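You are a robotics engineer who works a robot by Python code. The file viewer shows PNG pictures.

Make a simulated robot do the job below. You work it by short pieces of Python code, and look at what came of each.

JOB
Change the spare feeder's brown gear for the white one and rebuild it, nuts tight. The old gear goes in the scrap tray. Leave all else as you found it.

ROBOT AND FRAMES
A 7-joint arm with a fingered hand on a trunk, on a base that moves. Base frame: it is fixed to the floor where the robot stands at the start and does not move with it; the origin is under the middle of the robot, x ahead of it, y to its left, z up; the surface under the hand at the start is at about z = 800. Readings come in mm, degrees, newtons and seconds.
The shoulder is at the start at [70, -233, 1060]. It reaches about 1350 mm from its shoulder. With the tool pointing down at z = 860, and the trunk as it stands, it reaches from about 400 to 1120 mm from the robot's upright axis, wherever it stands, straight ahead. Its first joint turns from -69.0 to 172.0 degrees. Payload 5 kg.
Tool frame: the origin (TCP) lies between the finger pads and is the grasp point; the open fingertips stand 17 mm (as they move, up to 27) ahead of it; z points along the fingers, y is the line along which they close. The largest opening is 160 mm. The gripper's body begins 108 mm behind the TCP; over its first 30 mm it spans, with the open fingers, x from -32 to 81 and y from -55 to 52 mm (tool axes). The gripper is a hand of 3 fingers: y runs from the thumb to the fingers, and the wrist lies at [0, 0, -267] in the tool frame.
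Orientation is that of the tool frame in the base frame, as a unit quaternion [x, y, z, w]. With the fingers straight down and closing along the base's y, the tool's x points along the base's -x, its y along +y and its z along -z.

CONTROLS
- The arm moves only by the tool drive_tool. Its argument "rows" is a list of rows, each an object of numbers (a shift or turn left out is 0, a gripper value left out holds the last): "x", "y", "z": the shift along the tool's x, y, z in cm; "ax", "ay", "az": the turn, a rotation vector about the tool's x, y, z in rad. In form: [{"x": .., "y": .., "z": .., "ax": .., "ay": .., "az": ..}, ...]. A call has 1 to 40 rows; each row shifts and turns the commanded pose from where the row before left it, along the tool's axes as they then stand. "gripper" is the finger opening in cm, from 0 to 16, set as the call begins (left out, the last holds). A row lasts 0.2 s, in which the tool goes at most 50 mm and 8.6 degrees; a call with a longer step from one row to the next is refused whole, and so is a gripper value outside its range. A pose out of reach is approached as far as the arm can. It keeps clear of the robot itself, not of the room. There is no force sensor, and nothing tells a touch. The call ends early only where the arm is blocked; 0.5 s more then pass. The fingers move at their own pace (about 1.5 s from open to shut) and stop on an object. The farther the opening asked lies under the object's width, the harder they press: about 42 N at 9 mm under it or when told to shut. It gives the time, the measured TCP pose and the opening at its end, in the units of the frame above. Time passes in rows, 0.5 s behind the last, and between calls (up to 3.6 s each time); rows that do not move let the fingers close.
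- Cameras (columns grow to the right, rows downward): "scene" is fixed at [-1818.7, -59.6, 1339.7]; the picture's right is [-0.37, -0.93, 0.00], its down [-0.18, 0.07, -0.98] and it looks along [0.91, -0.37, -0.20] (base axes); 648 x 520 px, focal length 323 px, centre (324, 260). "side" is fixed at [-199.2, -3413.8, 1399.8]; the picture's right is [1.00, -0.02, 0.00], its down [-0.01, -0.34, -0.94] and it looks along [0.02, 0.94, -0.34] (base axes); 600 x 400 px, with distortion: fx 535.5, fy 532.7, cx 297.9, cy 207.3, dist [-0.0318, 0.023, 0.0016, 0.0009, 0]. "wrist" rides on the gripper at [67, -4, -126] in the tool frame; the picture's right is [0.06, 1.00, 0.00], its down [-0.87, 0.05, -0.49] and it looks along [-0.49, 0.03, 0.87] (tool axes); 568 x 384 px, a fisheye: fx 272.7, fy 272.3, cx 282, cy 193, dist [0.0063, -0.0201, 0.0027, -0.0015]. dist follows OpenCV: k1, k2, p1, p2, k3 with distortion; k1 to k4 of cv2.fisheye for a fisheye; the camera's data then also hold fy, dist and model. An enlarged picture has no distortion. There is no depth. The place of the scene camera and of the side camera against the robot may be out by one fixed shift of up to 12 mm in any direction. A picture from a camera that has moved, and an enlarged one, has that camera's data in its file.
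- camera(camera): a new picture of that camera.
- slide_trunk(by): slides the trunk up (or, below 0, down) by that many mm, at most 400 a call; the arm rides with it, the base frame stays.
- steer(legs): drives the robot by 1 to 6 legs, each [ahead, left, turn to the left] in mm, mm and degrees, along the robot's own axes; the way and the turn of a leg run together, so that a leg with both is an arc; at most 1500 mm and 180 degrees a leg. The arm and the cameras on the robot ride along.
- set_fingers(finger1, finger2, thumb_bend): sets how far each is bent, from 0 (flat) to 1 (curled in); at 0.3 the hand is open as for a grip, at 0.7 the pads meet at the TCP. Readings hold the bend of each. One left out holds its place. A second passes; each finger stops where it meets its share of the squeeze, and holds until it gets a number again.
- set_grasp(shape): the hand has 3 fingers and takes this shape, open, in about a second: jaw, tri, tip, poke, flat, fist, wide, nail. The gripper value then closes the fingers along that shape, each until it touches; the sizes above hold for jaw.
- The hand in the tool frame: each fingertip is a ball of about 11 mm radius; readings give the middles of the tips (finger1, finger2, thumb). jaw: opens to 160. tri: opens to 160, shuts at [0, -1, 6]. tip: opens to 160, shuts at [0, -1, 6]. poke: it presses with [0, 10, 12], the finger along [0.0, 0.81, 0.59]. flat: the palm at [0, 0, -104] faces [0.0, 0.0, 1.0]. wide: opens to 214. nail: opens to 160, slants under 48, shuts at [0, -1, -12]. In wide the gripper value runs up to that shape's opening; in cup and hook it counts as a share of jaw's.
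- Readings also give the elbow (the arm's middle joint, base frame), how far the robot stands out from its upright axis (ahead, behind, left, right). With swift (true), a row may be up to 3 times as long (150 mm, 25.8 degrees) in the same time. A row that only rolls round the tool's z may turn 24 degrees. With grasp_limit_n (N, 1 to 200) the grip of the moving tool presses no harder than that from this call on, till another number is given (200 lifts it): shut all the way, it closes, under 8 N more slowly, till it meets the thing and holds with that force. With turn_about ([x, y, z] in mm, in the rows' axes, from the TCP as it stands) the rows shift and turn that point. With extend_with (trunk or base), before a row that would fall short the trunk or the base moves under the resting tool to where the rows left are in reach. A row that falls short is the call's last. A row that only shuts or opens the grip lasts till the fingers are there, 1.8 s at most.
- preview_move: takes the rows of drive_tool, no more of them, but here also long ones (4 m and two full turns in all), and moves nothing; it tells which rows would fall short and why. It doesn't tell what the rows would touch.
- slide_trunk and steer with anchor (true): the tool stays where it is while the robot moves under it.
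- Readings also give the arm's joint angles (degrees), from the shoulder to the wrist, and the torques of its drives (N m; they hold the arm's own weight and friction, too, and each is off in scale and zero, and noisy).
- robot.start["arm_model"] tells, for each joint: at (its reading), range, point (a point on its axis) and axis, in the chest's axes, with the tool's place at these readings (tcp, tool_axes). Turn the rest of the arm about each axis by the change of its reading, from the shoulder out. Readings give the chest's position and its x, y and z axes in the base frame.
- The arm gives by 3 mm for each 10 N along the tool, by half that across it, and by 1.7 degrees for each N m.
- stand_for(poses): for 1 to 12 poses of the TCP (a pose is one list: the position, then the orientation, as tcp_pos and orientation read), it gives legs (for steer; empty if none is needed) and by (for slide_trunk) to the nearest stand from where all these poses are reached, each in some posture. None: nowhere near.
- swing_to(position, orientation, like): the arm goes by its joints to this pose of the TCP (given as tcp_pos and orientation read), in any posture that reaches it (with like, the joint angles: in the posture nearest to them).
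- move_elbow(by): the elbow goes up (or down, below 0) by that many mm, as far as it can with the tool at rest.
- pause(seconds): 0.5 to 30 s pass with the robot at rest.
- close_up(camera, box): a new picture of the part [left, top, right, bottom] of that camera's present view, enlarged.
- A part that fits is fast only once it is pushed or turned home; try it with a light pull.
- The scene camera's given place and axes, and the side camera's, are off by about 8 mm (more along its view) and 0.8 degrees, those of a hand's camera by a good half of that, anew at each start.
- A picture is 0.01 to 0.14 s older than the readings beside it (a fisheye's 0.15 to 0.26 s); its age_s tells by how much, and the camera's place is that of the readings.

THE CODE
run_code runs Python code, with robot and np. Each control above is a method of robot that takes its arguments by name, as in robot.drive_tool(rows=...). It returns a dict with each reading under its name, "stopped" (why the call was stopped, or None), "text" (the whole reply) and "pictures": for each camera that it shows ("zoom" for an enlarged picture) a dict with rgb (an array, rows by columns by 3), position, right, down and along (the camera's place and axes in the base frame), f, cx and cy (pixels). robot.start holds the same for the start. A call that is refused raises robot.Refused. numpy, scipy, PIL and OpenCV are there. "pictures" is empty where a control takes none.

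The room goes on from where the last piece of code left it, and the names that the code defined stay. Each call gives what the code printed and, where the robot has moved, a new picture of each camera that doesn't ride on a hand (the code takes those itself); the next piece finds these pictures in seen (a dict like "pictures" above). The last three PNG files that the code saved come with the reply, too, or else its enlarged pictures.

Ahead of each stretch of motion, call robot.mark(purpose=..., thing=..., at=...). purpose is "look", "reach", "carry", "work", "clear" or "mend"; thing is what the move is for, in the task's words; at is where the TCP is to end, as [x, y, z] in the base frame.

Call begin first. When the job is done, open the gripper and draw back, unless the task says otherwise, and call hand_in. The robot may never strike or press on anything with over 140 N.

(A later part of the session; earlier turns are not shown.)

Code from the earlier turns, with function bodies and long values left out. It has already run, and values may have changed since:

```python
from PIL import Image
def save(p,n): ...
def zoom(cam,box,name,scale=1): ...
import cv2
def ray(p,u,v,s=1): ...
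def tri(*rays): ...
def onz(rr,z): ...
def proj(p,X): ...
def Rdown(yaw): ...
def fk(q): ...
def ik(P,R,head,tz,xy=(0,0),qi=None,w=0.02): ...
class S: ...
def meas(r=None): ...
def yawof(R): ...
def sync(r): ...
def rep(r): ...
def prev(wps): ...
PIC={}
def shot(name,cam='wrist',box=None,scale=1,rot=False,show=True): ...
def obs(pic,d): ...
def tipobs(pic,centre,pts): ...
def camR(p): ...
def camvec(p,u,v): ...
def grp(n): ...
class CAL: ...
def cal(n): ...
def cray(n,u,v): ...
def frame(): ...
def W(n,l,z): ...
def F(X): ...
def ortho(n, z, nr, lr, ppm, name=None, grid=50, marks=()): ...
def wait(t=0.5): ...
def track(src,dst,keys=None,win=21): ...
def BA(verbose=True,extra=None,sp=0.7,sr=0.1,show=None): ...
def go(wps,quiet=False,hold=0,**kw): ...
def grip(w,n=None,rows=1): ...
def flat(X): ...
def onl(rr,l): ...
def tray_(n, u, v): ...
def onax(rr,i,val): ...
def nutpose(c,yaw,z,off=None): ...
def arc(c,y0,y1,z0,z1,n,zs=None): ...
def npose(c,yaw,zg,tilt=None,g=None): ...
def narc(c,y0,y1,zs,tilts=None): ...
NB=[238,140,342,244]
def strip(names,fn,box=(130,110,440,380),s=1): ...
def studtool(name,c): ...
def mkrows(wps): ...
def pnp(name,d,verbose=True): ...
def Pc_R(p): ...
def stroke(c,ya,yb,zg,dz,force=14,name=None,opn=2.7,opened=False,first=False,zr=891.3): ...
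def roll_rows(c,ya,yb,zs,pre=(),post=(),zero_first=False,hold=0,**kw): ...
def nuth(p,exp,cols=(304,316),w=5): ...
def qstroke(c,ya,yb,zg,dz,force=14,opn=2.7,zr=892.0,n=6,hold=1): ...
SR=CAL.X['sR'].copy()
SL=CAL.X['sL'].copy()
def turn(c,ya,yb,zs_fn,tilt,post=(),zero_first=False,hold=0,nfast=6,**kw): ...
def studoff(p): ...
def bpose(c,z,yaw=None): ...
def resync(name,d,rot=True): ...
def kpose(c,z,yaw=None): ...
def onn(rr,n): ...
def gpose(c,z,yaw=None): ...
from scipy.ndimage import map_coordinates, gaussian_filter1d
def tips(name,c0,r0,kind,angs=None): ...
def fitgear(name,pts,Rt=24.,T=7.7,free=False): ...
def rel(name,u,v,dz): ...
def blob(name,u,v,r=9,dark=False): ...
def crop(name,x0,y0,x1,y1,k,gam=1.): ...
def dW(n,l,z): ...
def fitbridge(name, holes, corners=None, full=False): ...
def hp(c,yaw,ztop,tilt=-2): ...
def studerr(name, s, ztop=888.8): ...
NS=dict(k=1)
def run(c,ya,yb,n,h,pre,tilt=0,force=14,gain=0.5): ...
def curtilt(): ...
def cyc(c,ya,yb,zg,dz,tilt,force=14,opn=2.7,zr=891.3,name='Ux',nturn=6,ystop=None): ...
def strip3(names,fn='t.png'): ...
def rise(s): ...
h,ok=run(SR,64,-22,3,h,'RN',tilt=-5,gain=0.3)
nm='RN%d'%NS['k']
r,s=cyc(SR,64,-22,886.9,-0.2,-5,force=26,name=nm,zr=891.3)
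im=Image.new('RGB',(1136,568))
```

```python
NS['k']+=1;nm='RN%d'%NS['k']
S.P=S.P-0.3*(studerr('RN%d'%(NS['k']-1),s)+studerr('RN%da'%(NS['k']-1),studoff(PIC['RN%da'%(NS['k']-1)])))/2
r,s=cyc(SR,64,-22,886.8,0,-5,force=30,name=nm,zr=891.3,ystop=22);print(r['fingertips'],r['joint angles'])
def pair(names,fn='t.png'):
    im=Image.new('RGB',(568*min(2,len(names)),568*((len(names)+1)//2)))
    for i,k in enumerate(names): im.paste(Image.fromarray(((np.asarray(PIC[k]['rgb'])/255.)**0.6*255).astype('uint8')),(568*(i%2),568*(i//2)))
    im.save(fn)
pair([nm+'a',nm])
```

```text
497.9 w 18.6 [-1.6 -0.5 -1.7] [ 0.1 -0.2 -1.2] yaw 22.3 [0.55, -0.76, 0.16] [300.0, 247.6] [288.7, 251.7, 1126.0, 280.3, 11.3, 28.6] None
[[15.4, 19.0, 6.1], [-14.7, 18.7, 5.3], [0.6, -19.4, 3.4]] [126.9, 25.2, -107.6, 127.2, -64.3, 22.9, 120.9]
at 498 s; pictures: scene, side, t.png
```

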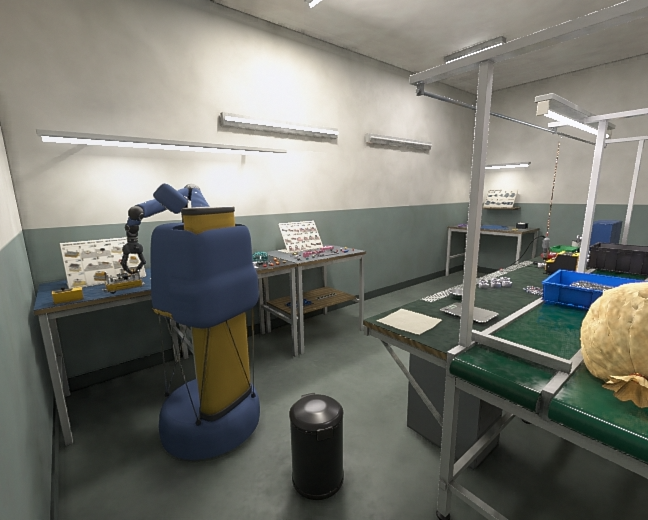

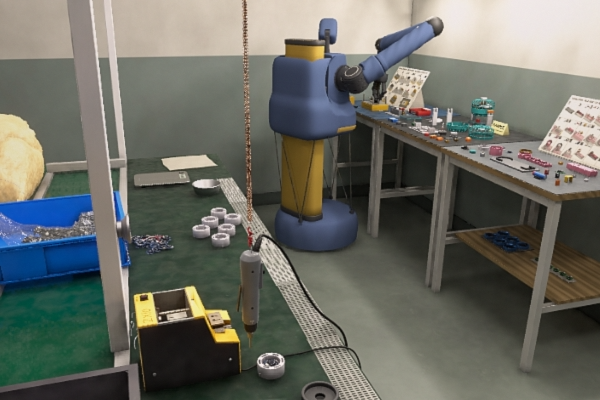

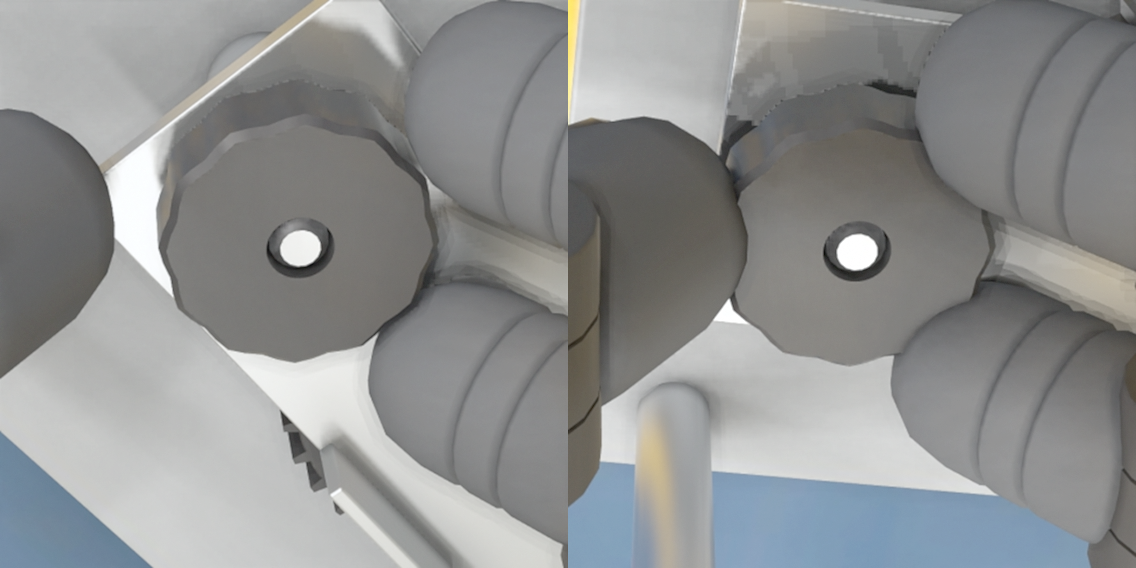

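```python
def phase(name):
    # angle of the nut's 12 lobes in the hand, from its lower outline
    p=PIC[name];s=studoff(p);g=cv2.cvtColor(np.asarray(p['rgb']).astype('uint8'),cv2.COLOR_RGB2GRAY).astype(float)
    P,R=p['cmd'];zt=889.0-P[2];c=rel(name,s[0],s[1],zt);out=[]
    for a in np.radians(np.arange(78,135,1.)):
        rr=np.arange(100,135,0.25);v=map_coordinates(g,[s[1]+rr*np.sin(a),s[0]+rr*np.cos(a)],order=1)
        d=np.abs(np.diff(gaussian_filter1d(v,3)));k=np.argmax(d);u=s[0]+rr[k]*np.cos(a);w=s[1]+rr[k]*np.sin(a)
        X=rel(name,u,w,zt)-c;out.append((np.degrees(np.arctan2(X[1],X[0])),np.hypot(X[0],X[1])))
    out=np.array(out);th=np.radians(out[:,0]);A=np.c_[np.ones(len(th)),np.cos(th),np.sin(th),np.cos(12*th),np.sin(12*th)]
    x=np.linalg.lstsq(A,out[:,1],rcond=None)[0]
    return round(np.degrees(np.arctan2(x[4],x[3]))/12%30,1),round(np.hypot(x[3],x[4]),2)
for k in ('RN15','RN16a','RN16','RN17a','RN17'):
    if k in PIC: print(k,phase(k),round(yawof(PIC[k]['cmd'][1]),1))
def more(c,dy,name,zg=886.8,tilt=-5,**kw):
    y0=yawof(S.R);r=turn(c,y0,y0+dy,lambda t:zg,tilt,hold=1,**kw)
    s=studoff(shot(name,box=NB,show=False))
    print(r['clock'],'w',r['width'],(meas()[0]-S.P).round(1),'yaw cmd %.1f meas %.1f'%(yawof(S.R),yawof(meas()[1])),r['joint torques'][4:],s,'world phase',phase(name),r['fingertips'],r['stopped']);return r
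r=more(SR,-16,'RNb1')
pair([nm,'RNb1'])
```

```text
RN15 (np.float64(3.3), np.float64(0.28)) -22.0
RN16a (np.float64(2.9), np.float64(0.28)) 64.0
RN16 (np.float64(6.7), np.float64(0.28)) -22.0
RN17a (np.float64(6.3), np.float64(0.28)) 64.0
RN17 (np.float64(23.0), np.float64(0.28)) 22.0
498.7 w 18.8 [ 0.4 -0.1 -1.5] yaw cmd 6.0 meas 6.4 [0.32, -0.8, 0.09] [288.6, 250.7, 1123.0, 279.2, 11.2, 28.5] world phase (np.float64(7.1), np.float64(0.27)) [[15.4, 19.0, 6.1], [-14.7, 18.7, 5.3], [0.6, -19.4, 3.4]] None
at 499 s; pictures: scene, side, t.png
```

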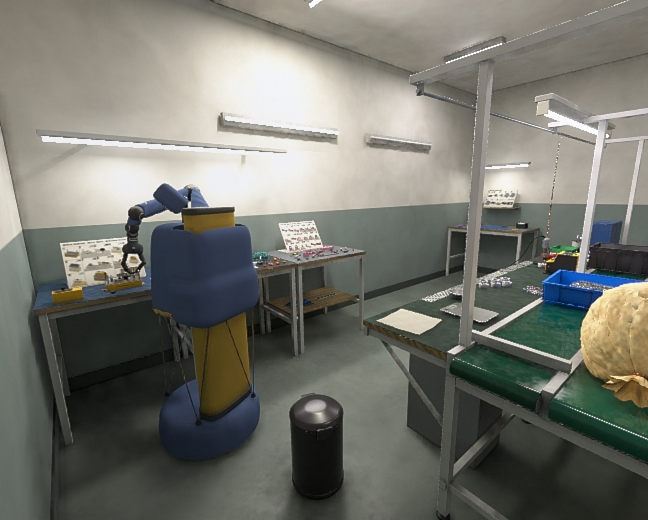

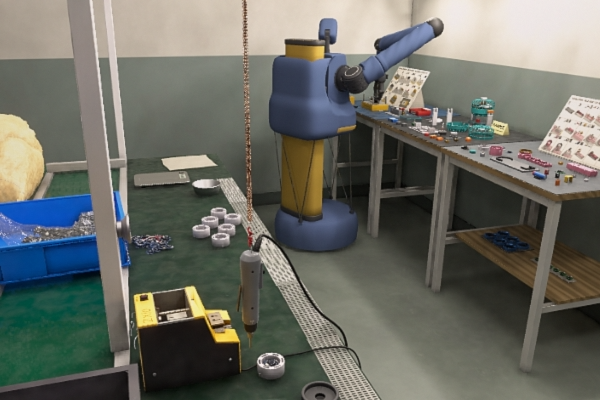

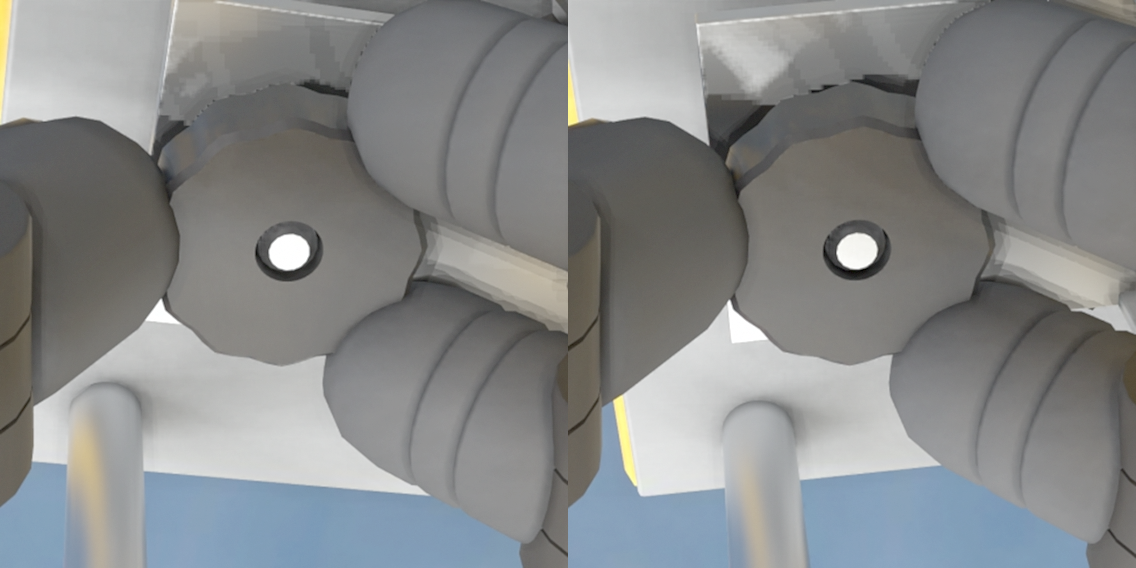

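```python
r=more(SR,-25,'RNb2')
pair(['RNb1','RNb2'])
```

```text
499.6 w 19.1 [-1.1 -0.3 -1.5] yaw cmd -19.0 meas -18.2 [0.1, -0.74, 0.08] [288.8, 250.6, 1135.0, 279.0, 11.0, 28.4] world phase (np.float64(13.0), np.float64(0.28)) [[14.3, 18.3, 5.8], [-14.7, 18.7, 5.3], [0.6, -19.4, 3.4]] None
at 500 s; pictures: scene, side, t.png
```

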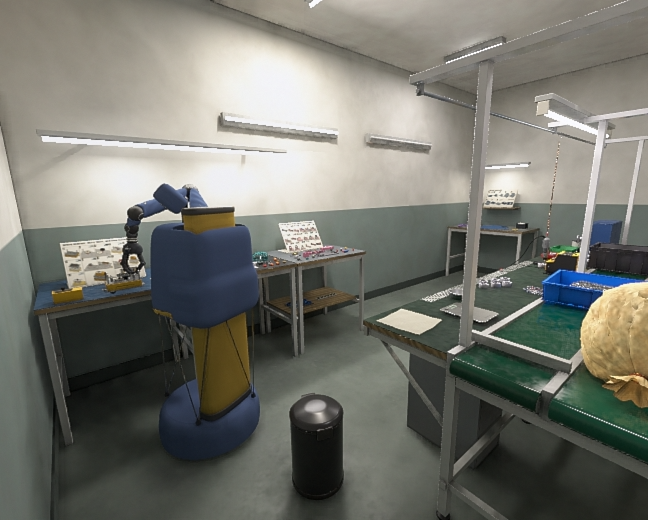

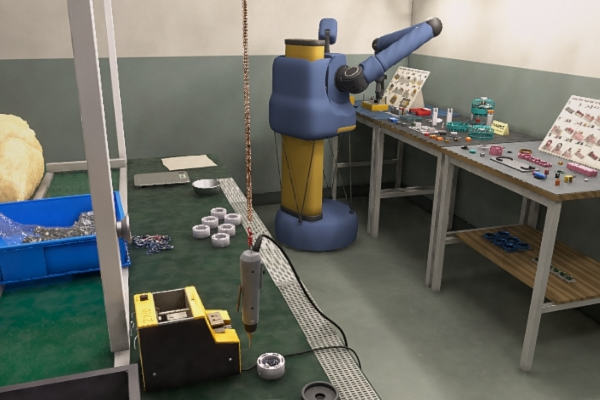

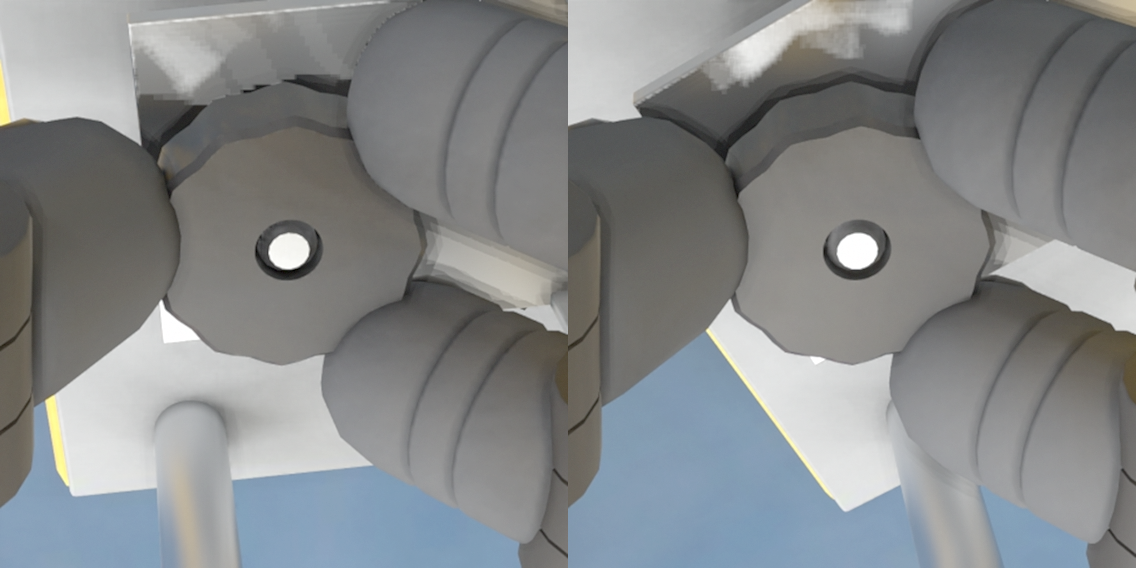

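```python
NS['k']+=1;nm='RN%d'%NS['k']
S.P=S.P-0.5*studerr('RNb2',studoff(PIC['RNb2']))
r,s=cyc(SR,50,-22,886.9,0,-5,force=30,name=nm,zr=891.3,ystop=30);print(r['fingertips'],r['joint angles'])
print(phase(nm+'a'),phase(nm))
pair([nm+'a',nm])
```

```text
503.9 w 17.6 [ 0.  -0.5 -0.4] [ 0.3 -1.  -0.3] yaw 30.8 [0.85, -0.61, 0.31] [289.3, 243.2] [286.7, 246.0, 1117.0, 274.2, 11.2, 28.2] None
[[15.5, 17.9, 6.1], [-15.4, 18.8, 5.6], [0.3, -18.8, 4.0]] [127.2, 25.3, -108.3, 126.8, -63.4, 23.7, 112.0]
(np.float64(14.1), np.float64(0.28)) (np.float64(29.3), np.float64(0.28))
at 504 s; pictures: scene, side, t.png
```

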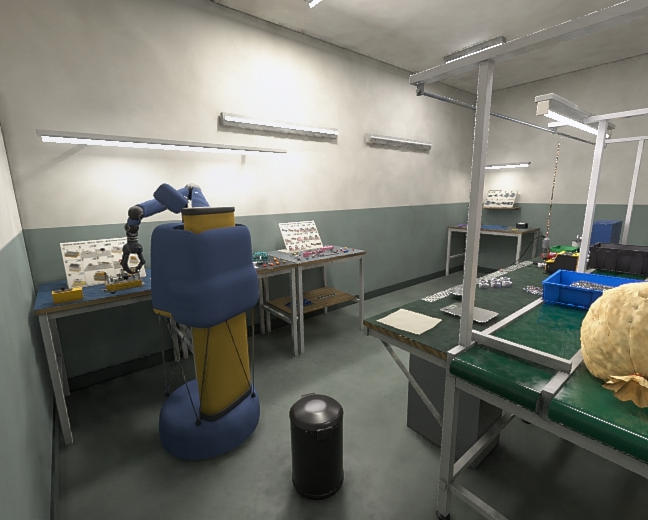

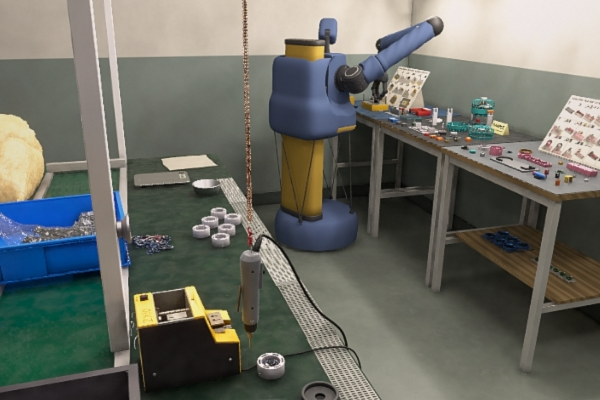

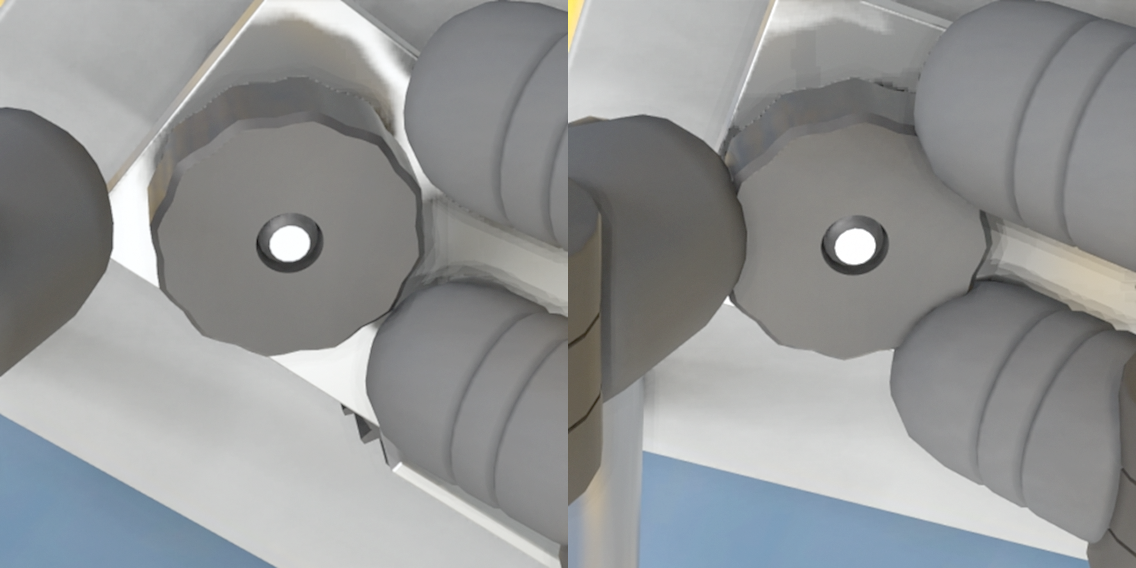

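```python
r=more(SR,-16,'RNc1',zg=886.9)
pair([nm,'RNc1'])
```

```text
504.6 w 17.7 [-0.7 -1.6  0.2] yaw cmd 14.0 meas 15.1 [0.29, -0.97, 0.41] [286.1, 254.1, 1111.0, 282.0, 10.0, 27.8] world phase (np.float64(24.4), np.float64(0.29)) [[14.8, 17.3, 5.0], [-15.4, 18.8, 5.6], [0.3, -18.8, 4.0]] None
at 505 s; pictures: scene, side, t.png
```

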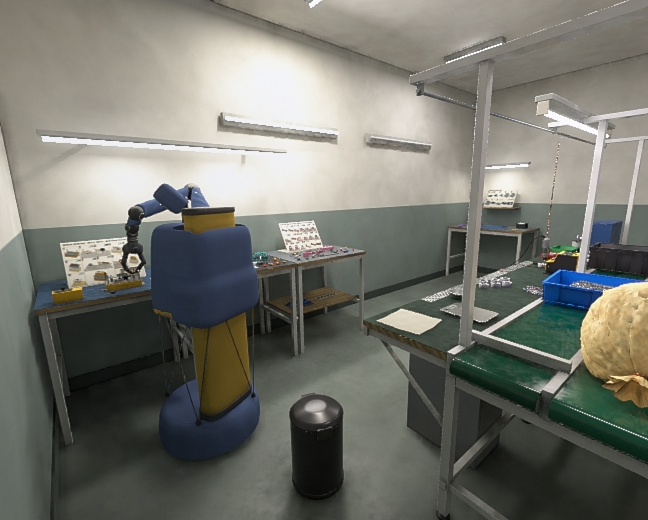

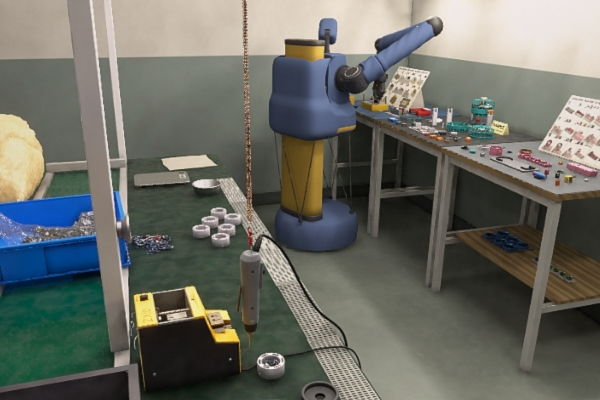

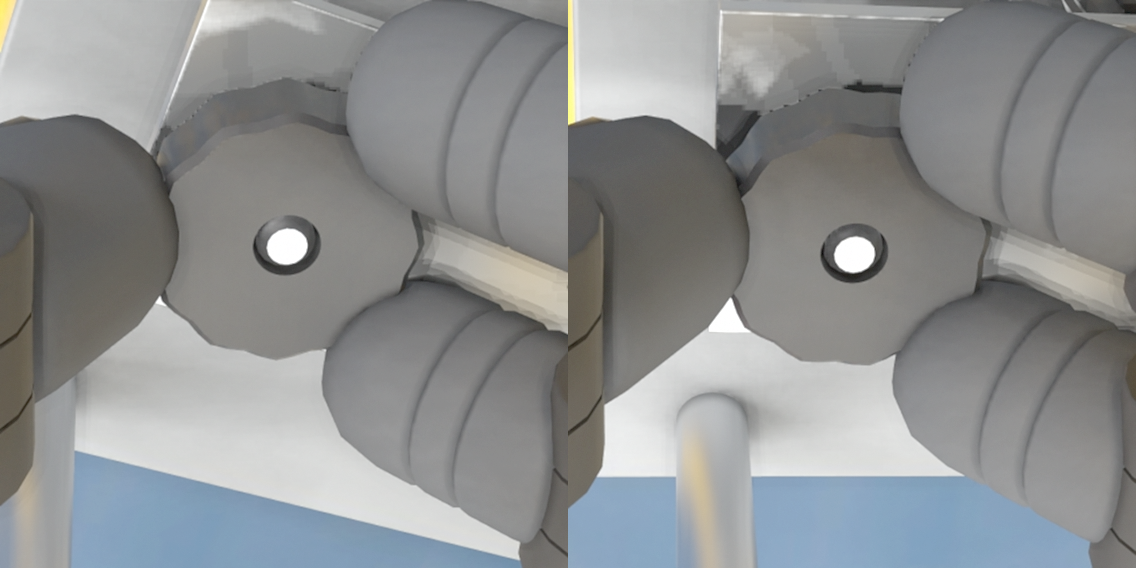

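```python
YN=S.th+180
NL2=W(-111.5,68.8,0)
robot.mark(purpose='clear',thing='right nut',at=[float(v) for v in S.P+[0,0,35]])
r=grip(3.2,14,rows=1)
p=shot('RNd','wrist',NB,show=False);print(studoff(p),phase('RNd'))
r=go([npose(SR,14,898,-3)+(12,),npose(SR,20,920,0)+(22,8.4)],quiet=True)
robot.mark(purpose='reach',thing='left nut',at=[float(v) for v in npose(NL2,YN,813.8,-2)[0]])
r=go([npose(W(-30,-25,0),85,930,0)+(40,8.45),npose(W(-85,35,0),160,925,-2)+(40,8.45),npose(W(-109,65,0),YN-8,885,-2)+(40,8.45),npose(NL2,YN,858,-2)+(30,8.45),npose(NL2,YN,838,-2)+(11,)],hold=3)
p=shot('BR_a','wrist',[205,95,365,255],scale=2)
```

```text
t 506.1 P [411.9 286.  891.2] err [ 2.6 -0.2 -0.5] yaw 14.8 rerr [ 0.1 -0.   0.8] w 30.8 stop None 
   q [127.2, 25.0, -107.6, 127.3, -64.4, 22.6, 128.6] tq [44.97, 2.49, 13.78, -2.81, 1.63, -0.4, 0.27]
   tips [[14.3, 24.1, 5.9], [-15.1, 24.7, 6.5], [-0.3, -27.4, 5.3]] [0.63, 0.63, 0.62]
[286.7, 234.8, 1116.0, 263.2, 11.2, 28.4] (np.float64(26.2), np.float64(0.28))
t 512.9 P [264.1 381.  842.6] err [-0.5 -0.9 -0.3] yaw -163.1 rerr [-0.  -0.5  0.4] w 32.5 stop None 
   q [133.4, -0.8, -114.7, 118.7, -49.3, 28.2, -38.0] tq [43.65, 12.18, 10.47, -3.68, 0.22, 0.19, -0.14]
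at 513 s; pictures: scene, side, BR_a.png
```

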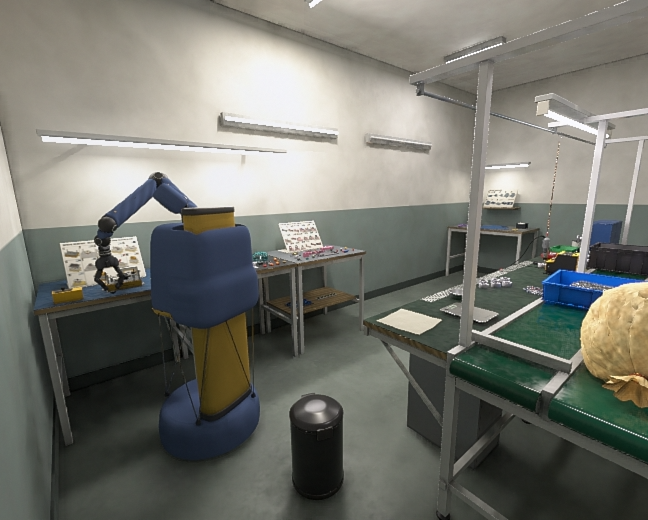

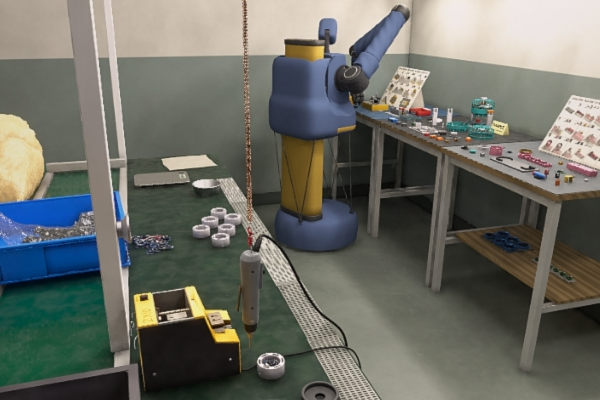

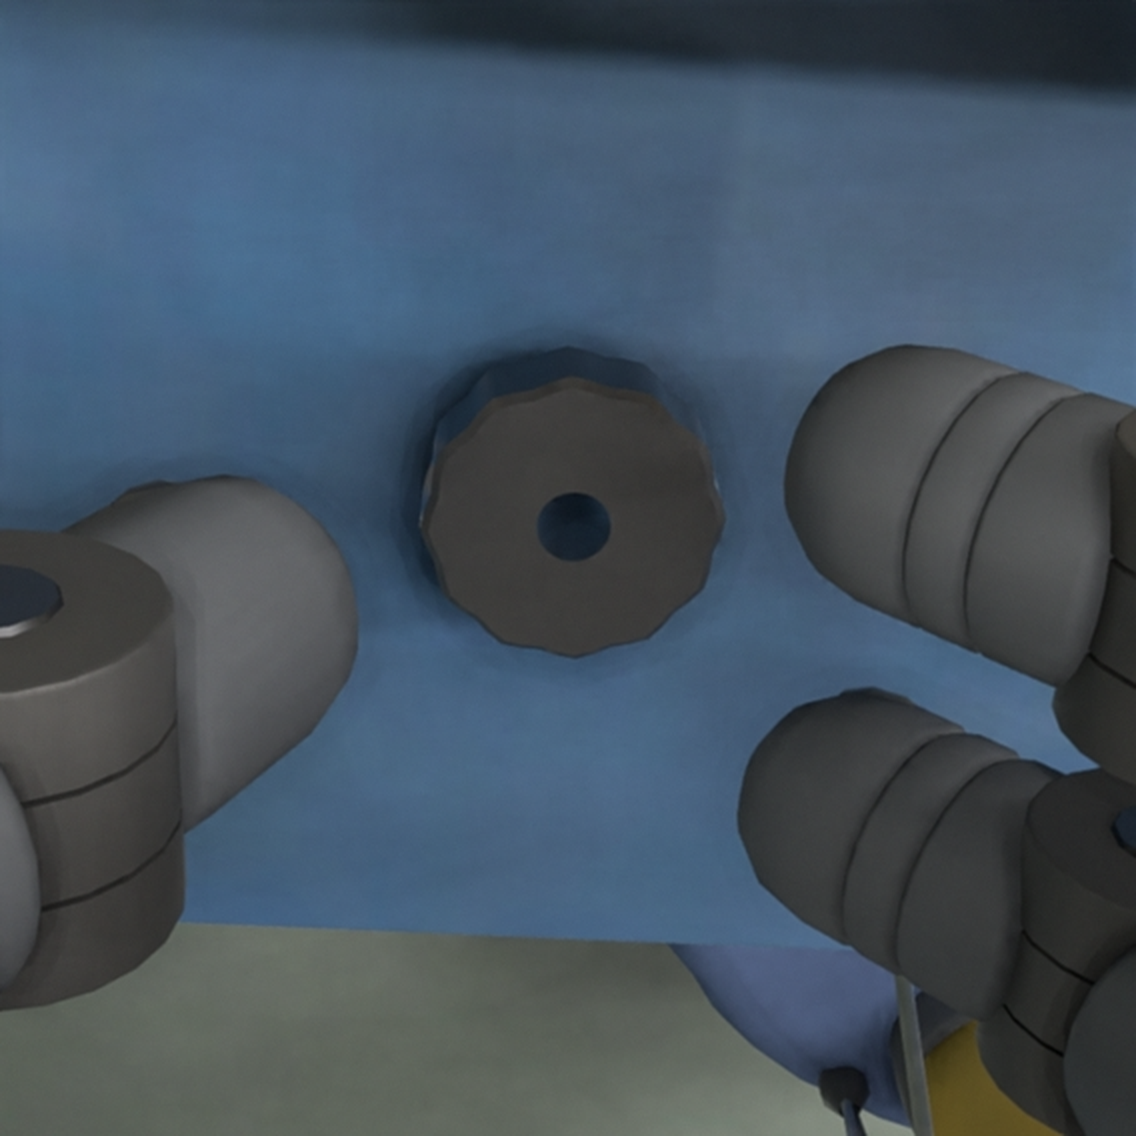

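```python
def wid(name,a,b,dz): return np.linalg.norm(rel(name,*a,dz)-rel(name,*b,dz))
D0=wid('BK_a',(448,520),(749,510),-27.3);print(D0)
for dz in (-27.3,-26,-25): print(dz,wid('BR_a',(420,527),(726,520),dz))
from scipy.optimize import brentq
dz=brentq(lambda z:wid('BR_a',(420,527),(726,520),z)-D0,-35,-15);print(dz,S.P)
c=S.P+rel('BR_a',574,526.5,dz);print(F(c).round(1))
```

```text
27.244106417751315
-27.3 27.74724276916547
-26 27.505054792660506
-25 27.318756349195148
-24.599299220888454 [264.64 381.89 842.87]
[-110.7   69.7  818.3]
at 513 s; pictures: none, as the robot has not moved
```

```python
c=S.P+rel('BR_a',574,526.5,-26.7);c[2]=0;NL3=c.copy();print(F(c))
r=go([npose(NL3,YN,822,-2)+(17,),npose(NL3,YN,813.9,-2)+(4.2,)],quiet=True)
r=grip(0,14,rows=1)
p=shot('BS_a','wrist',NB,show=False)
robot.mark(purpose='carry',thing='left nut',at=[float(v) for v in npose(SL,242,890,0)[0]])
r=go([npose(NL3,YN,823,-2)+(5,),npose(NL3,YN+2,846,-2)+(14,)],hold=1);print(r['fingertips'])
p=shot('BS_b','wrist',NB,show=False)
pair(['BS_a','BS_b'])
p=shot('C_29','scene',[102,270,128,296],scale=2)
```

```text
[-111.6    69.59    0.  ]
t 515.4 P [264.3 383.  819.3] err [-0.   0.3  0.5] yaw -163.1 rerr [ 0.3 -0.2  0.4] w 18.2 stop None 
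   q [131.5, -1.4, -115.6, 118.8, -49.0, 25.7, -37.7] tq [42.92, 10.62, 9.03, -2.33, -0.41, 0.48, -0.01]
   tips [[14.5, 16.5, 4.9], [-14.1, 17.7, 5.1], [-0.2, -21.5, 4.5]] [0.68, 0.66, 0.65]
t 516.6 P [262.9 382.3 850.2] err [-1.3 -0.3 -0.7] yaw -161.2 rerr [ 0.3 -0.1  0.3] w 18.1 stop None 
   q [134.0, -0.4, -114.4, 118.6, -49.2, 28.8, -39.9] tq [43.34, 10.06, 10.16, -4.86, -0.06, 0.13, -0.01]
[[14.5, 16.5, 4.9], [-14.1, 17.7, 5.1], [-0.2, -21.5, 4.5]]
at 517 s; pictures: scene, side, t.png, C_29.png
```

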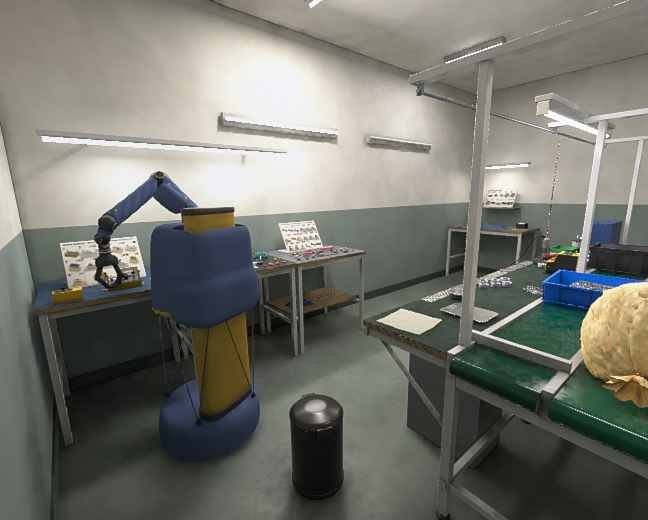

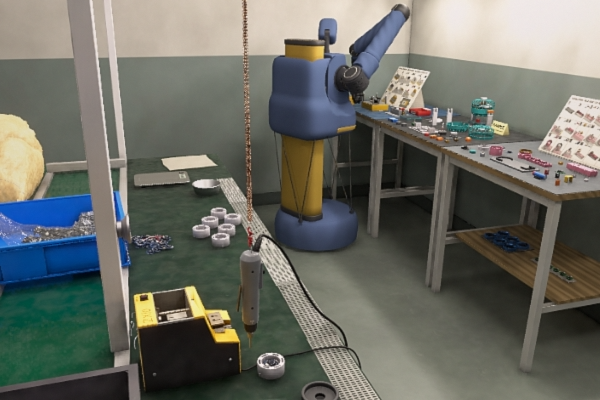

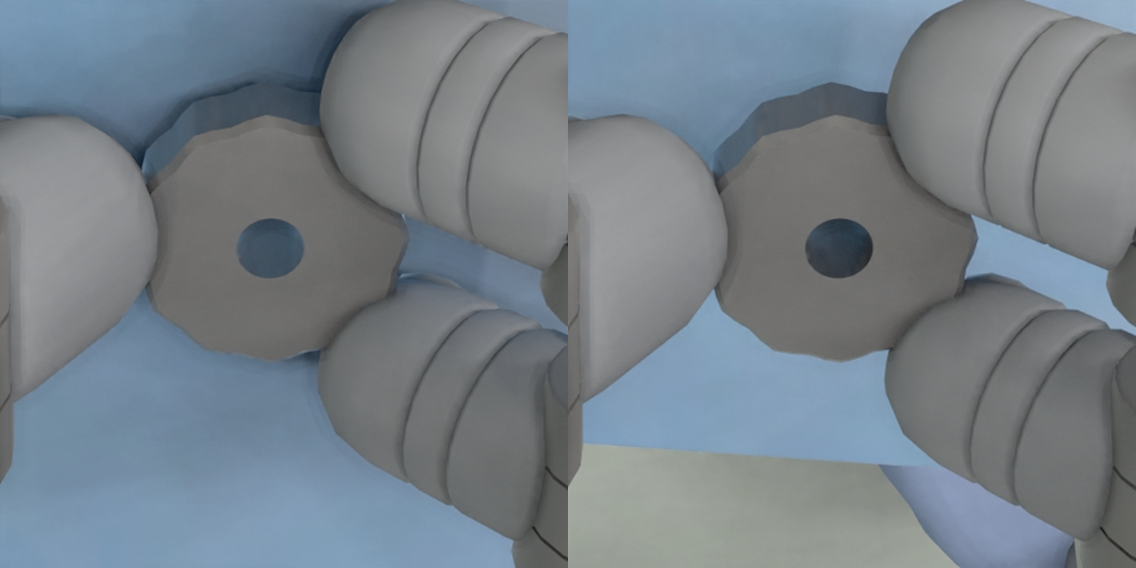

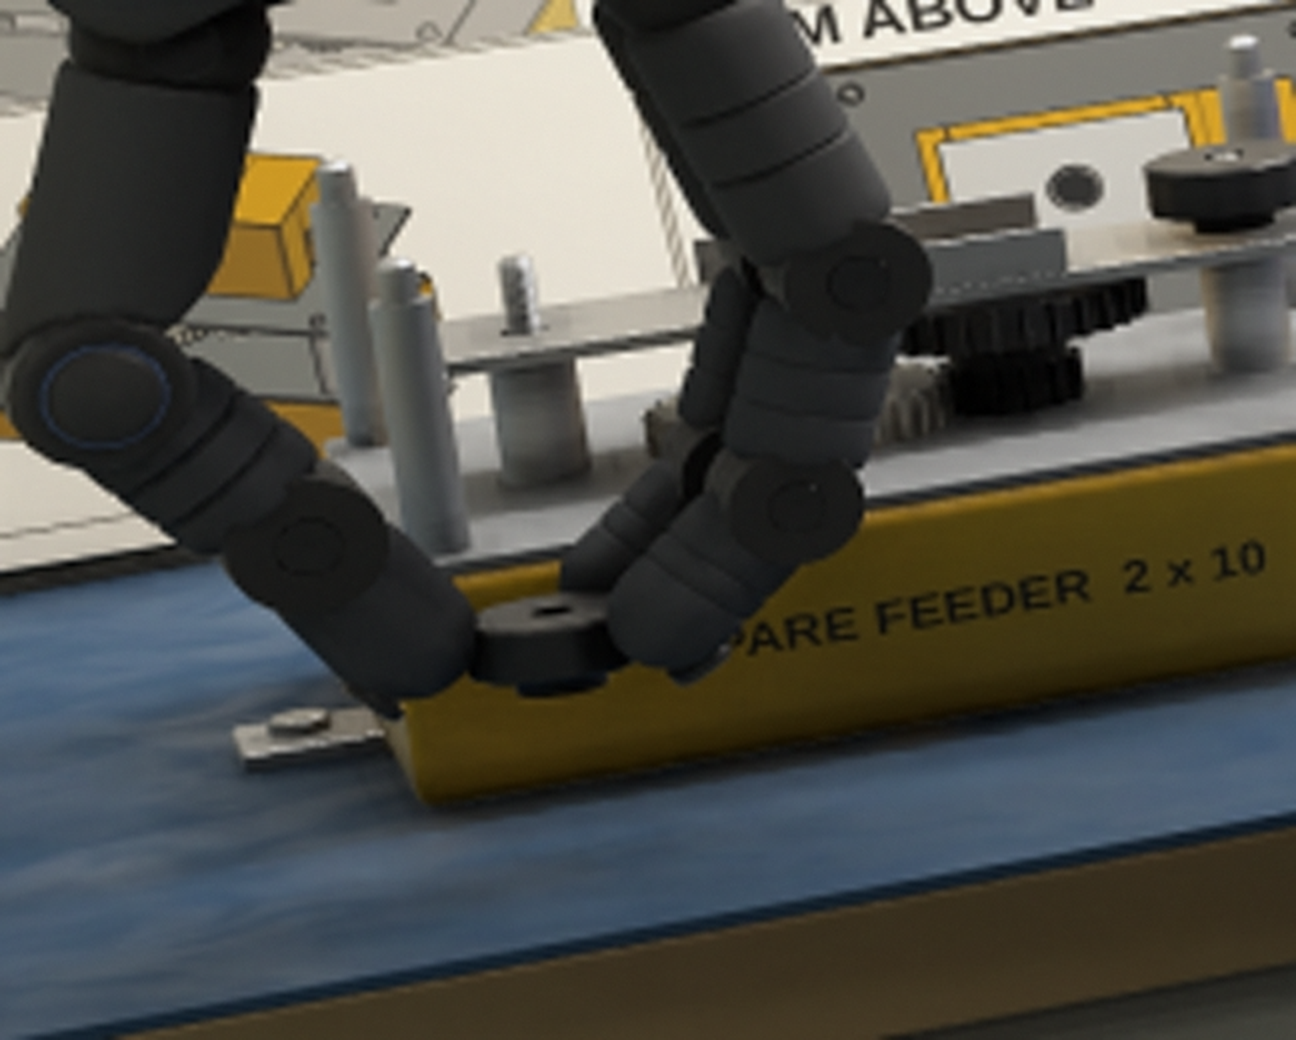

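```python
PIC['BS_b']['s']=1
o,d=tray_('BS_b',271,248);GH=o+d*(3.7-o[2])/d[2];print('nut top centre in tool',GH)
r=go([hp(W(-108,69,0),205,895)+(25,8.4),hp(W(-85,66,0),217,928)+(35,8.4),hp(W(-20,59,0),238,932,-1.5)+(33,8.4),hp(SL,242,922,-1)+(22,8.4),hp(SL,242,906.5,-1)+(8,)],hold=3);print(r['fingertips'])
p=shot('BT_a','wrist',[160,20,410,320],scale=2.2)
p=shot('S_46','side',[368,93,382,103],scale=2)
p=shot('C_30','scene',[102,262,128,288],scale=2)
```

```text
nut top centre in tool [-0.25  1.77  3.7 ]
t 519.4 P [373.  400.1 910.8] err [-1.5 -0.5  0.7] yaw -117.7 rerr [ 0.  -0.2  0.3] w 17.9 stop None 
   q [140.9, 3.7, -124.3, 113.0, -44.4, 35.8, -94.5] tq [45.56, 10.28, 10.19, -6.13, 0.11, 0.24, 0.19]
[[14.5, 16.5, 4.9], [-14.1, 17.7, 5.1], [-0.2, -21.5, 4.5]]
at 519 s; pictures: scene, side, BT_a.png, S_46.png, C_30.png
```

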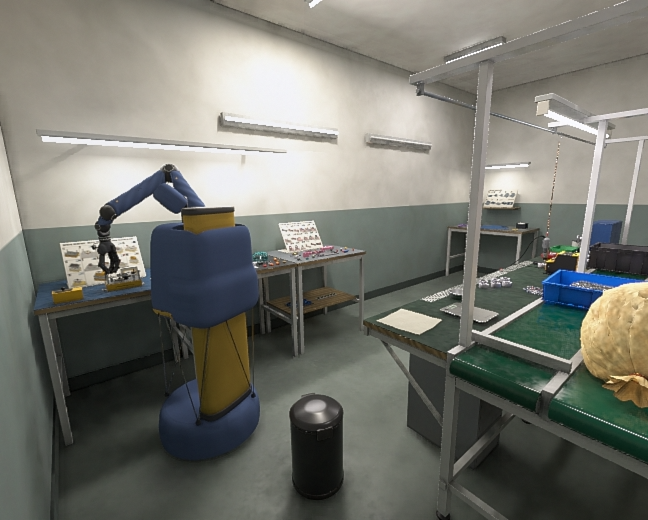

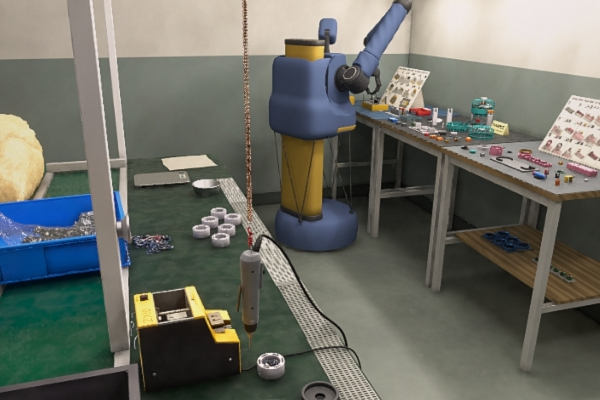

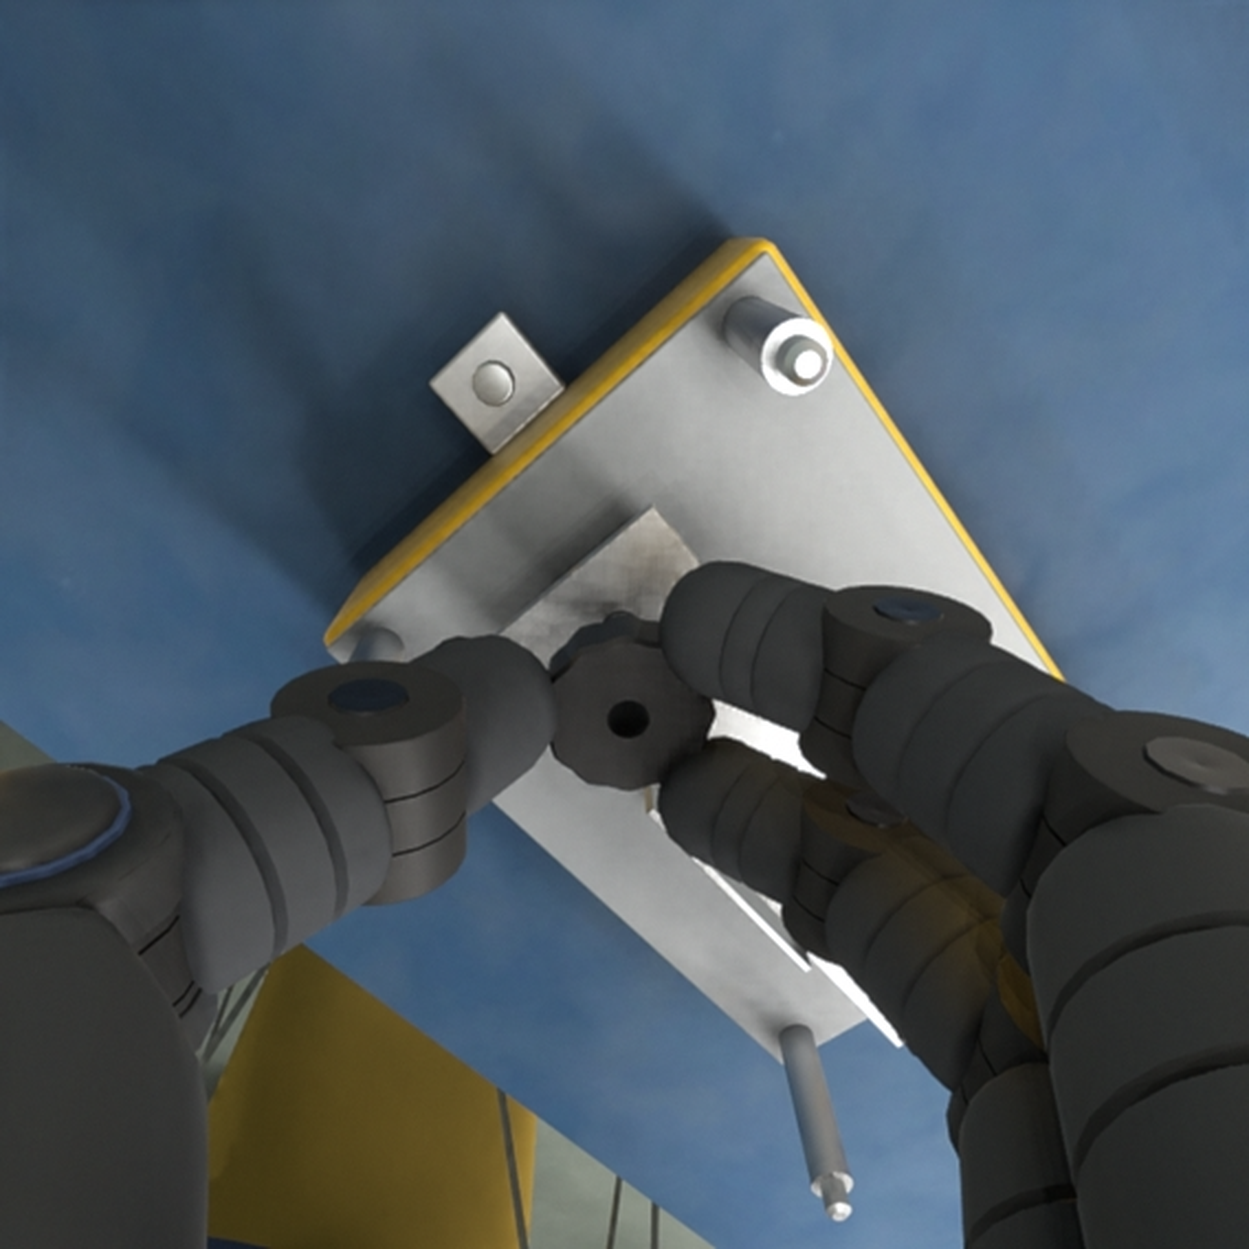

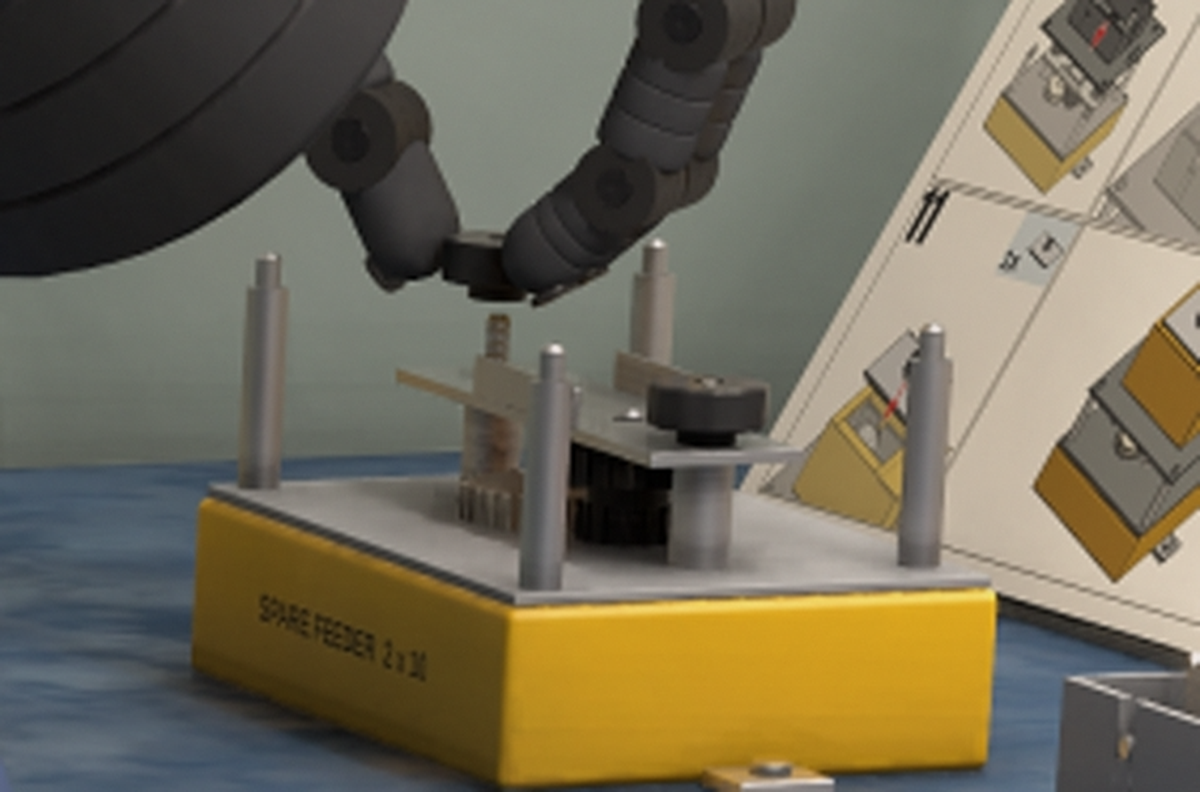

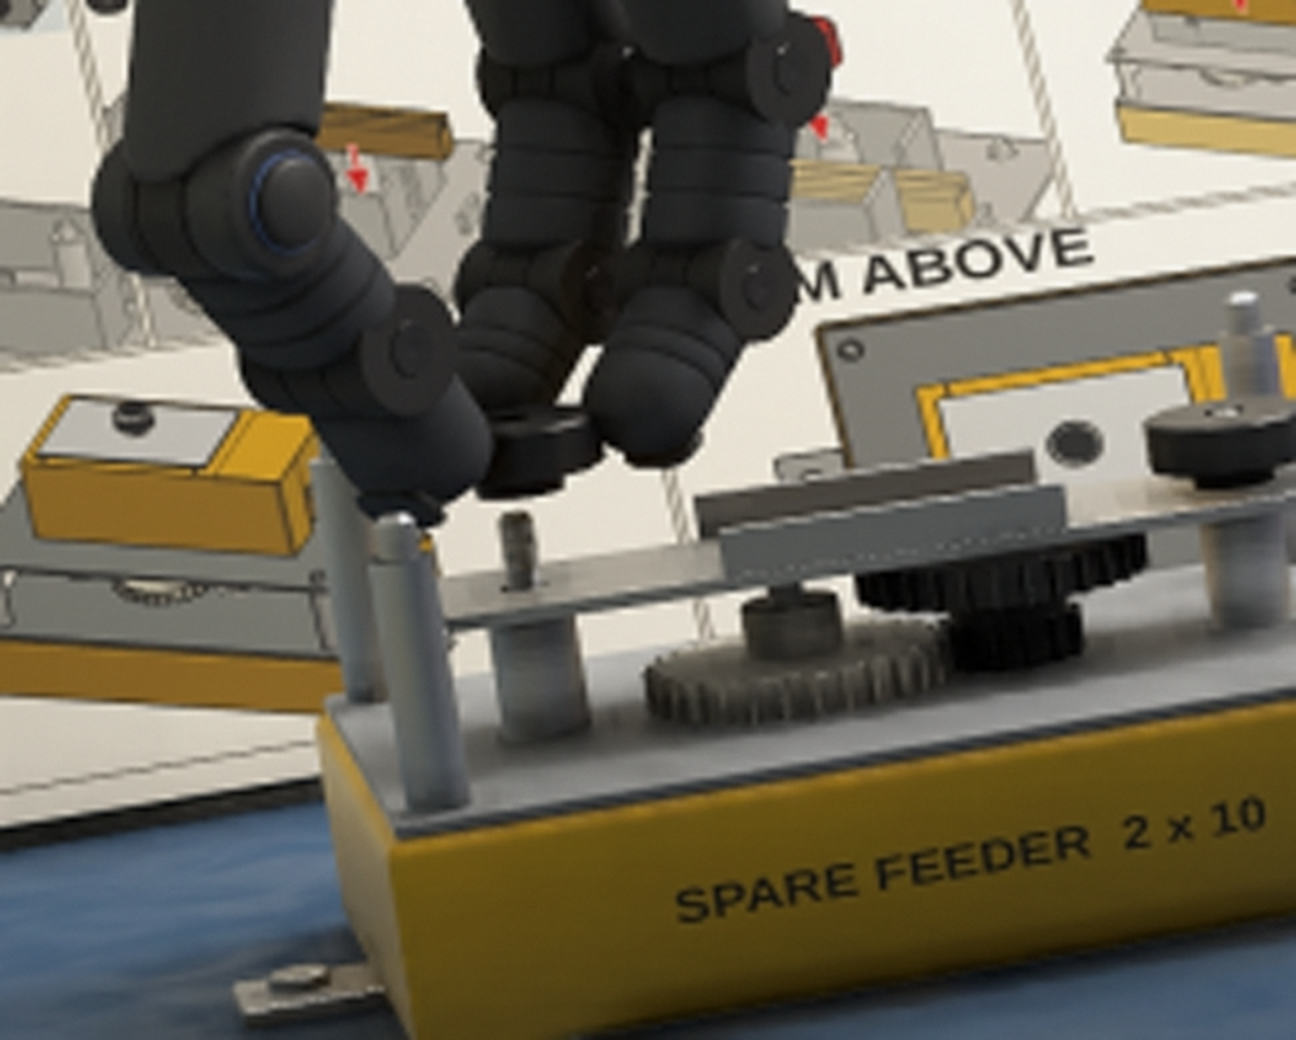

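```python
Pv,Rv=pnp('BT_a',dict(pBL=(806,366),pFR=(840,1211),plBL=(767,251)))
for zt in (906,907,908): print(zt,(F(onz(cray('BT_a',628,720),zt))-F(SL)).round(2))
B=crop('S_46',200,100,300,210,9,0.6);B.save('t2.png')
A=crop('C_30',205,190,325,310,8,0.45);A.save('t1.png')
```

```text
pnp true-cmd [-0.39 -1.44  0.56] rot vs cmd [-0.07  0.    0.13] res [0.9 0.3 1. ]
906 [-1.25 -1.46 16.76]
907 [-0.92 -1.03 17.76]
908 [-0.6  -0.6  18.76]
at 519 s; pictures: t2.png, t1.png
```

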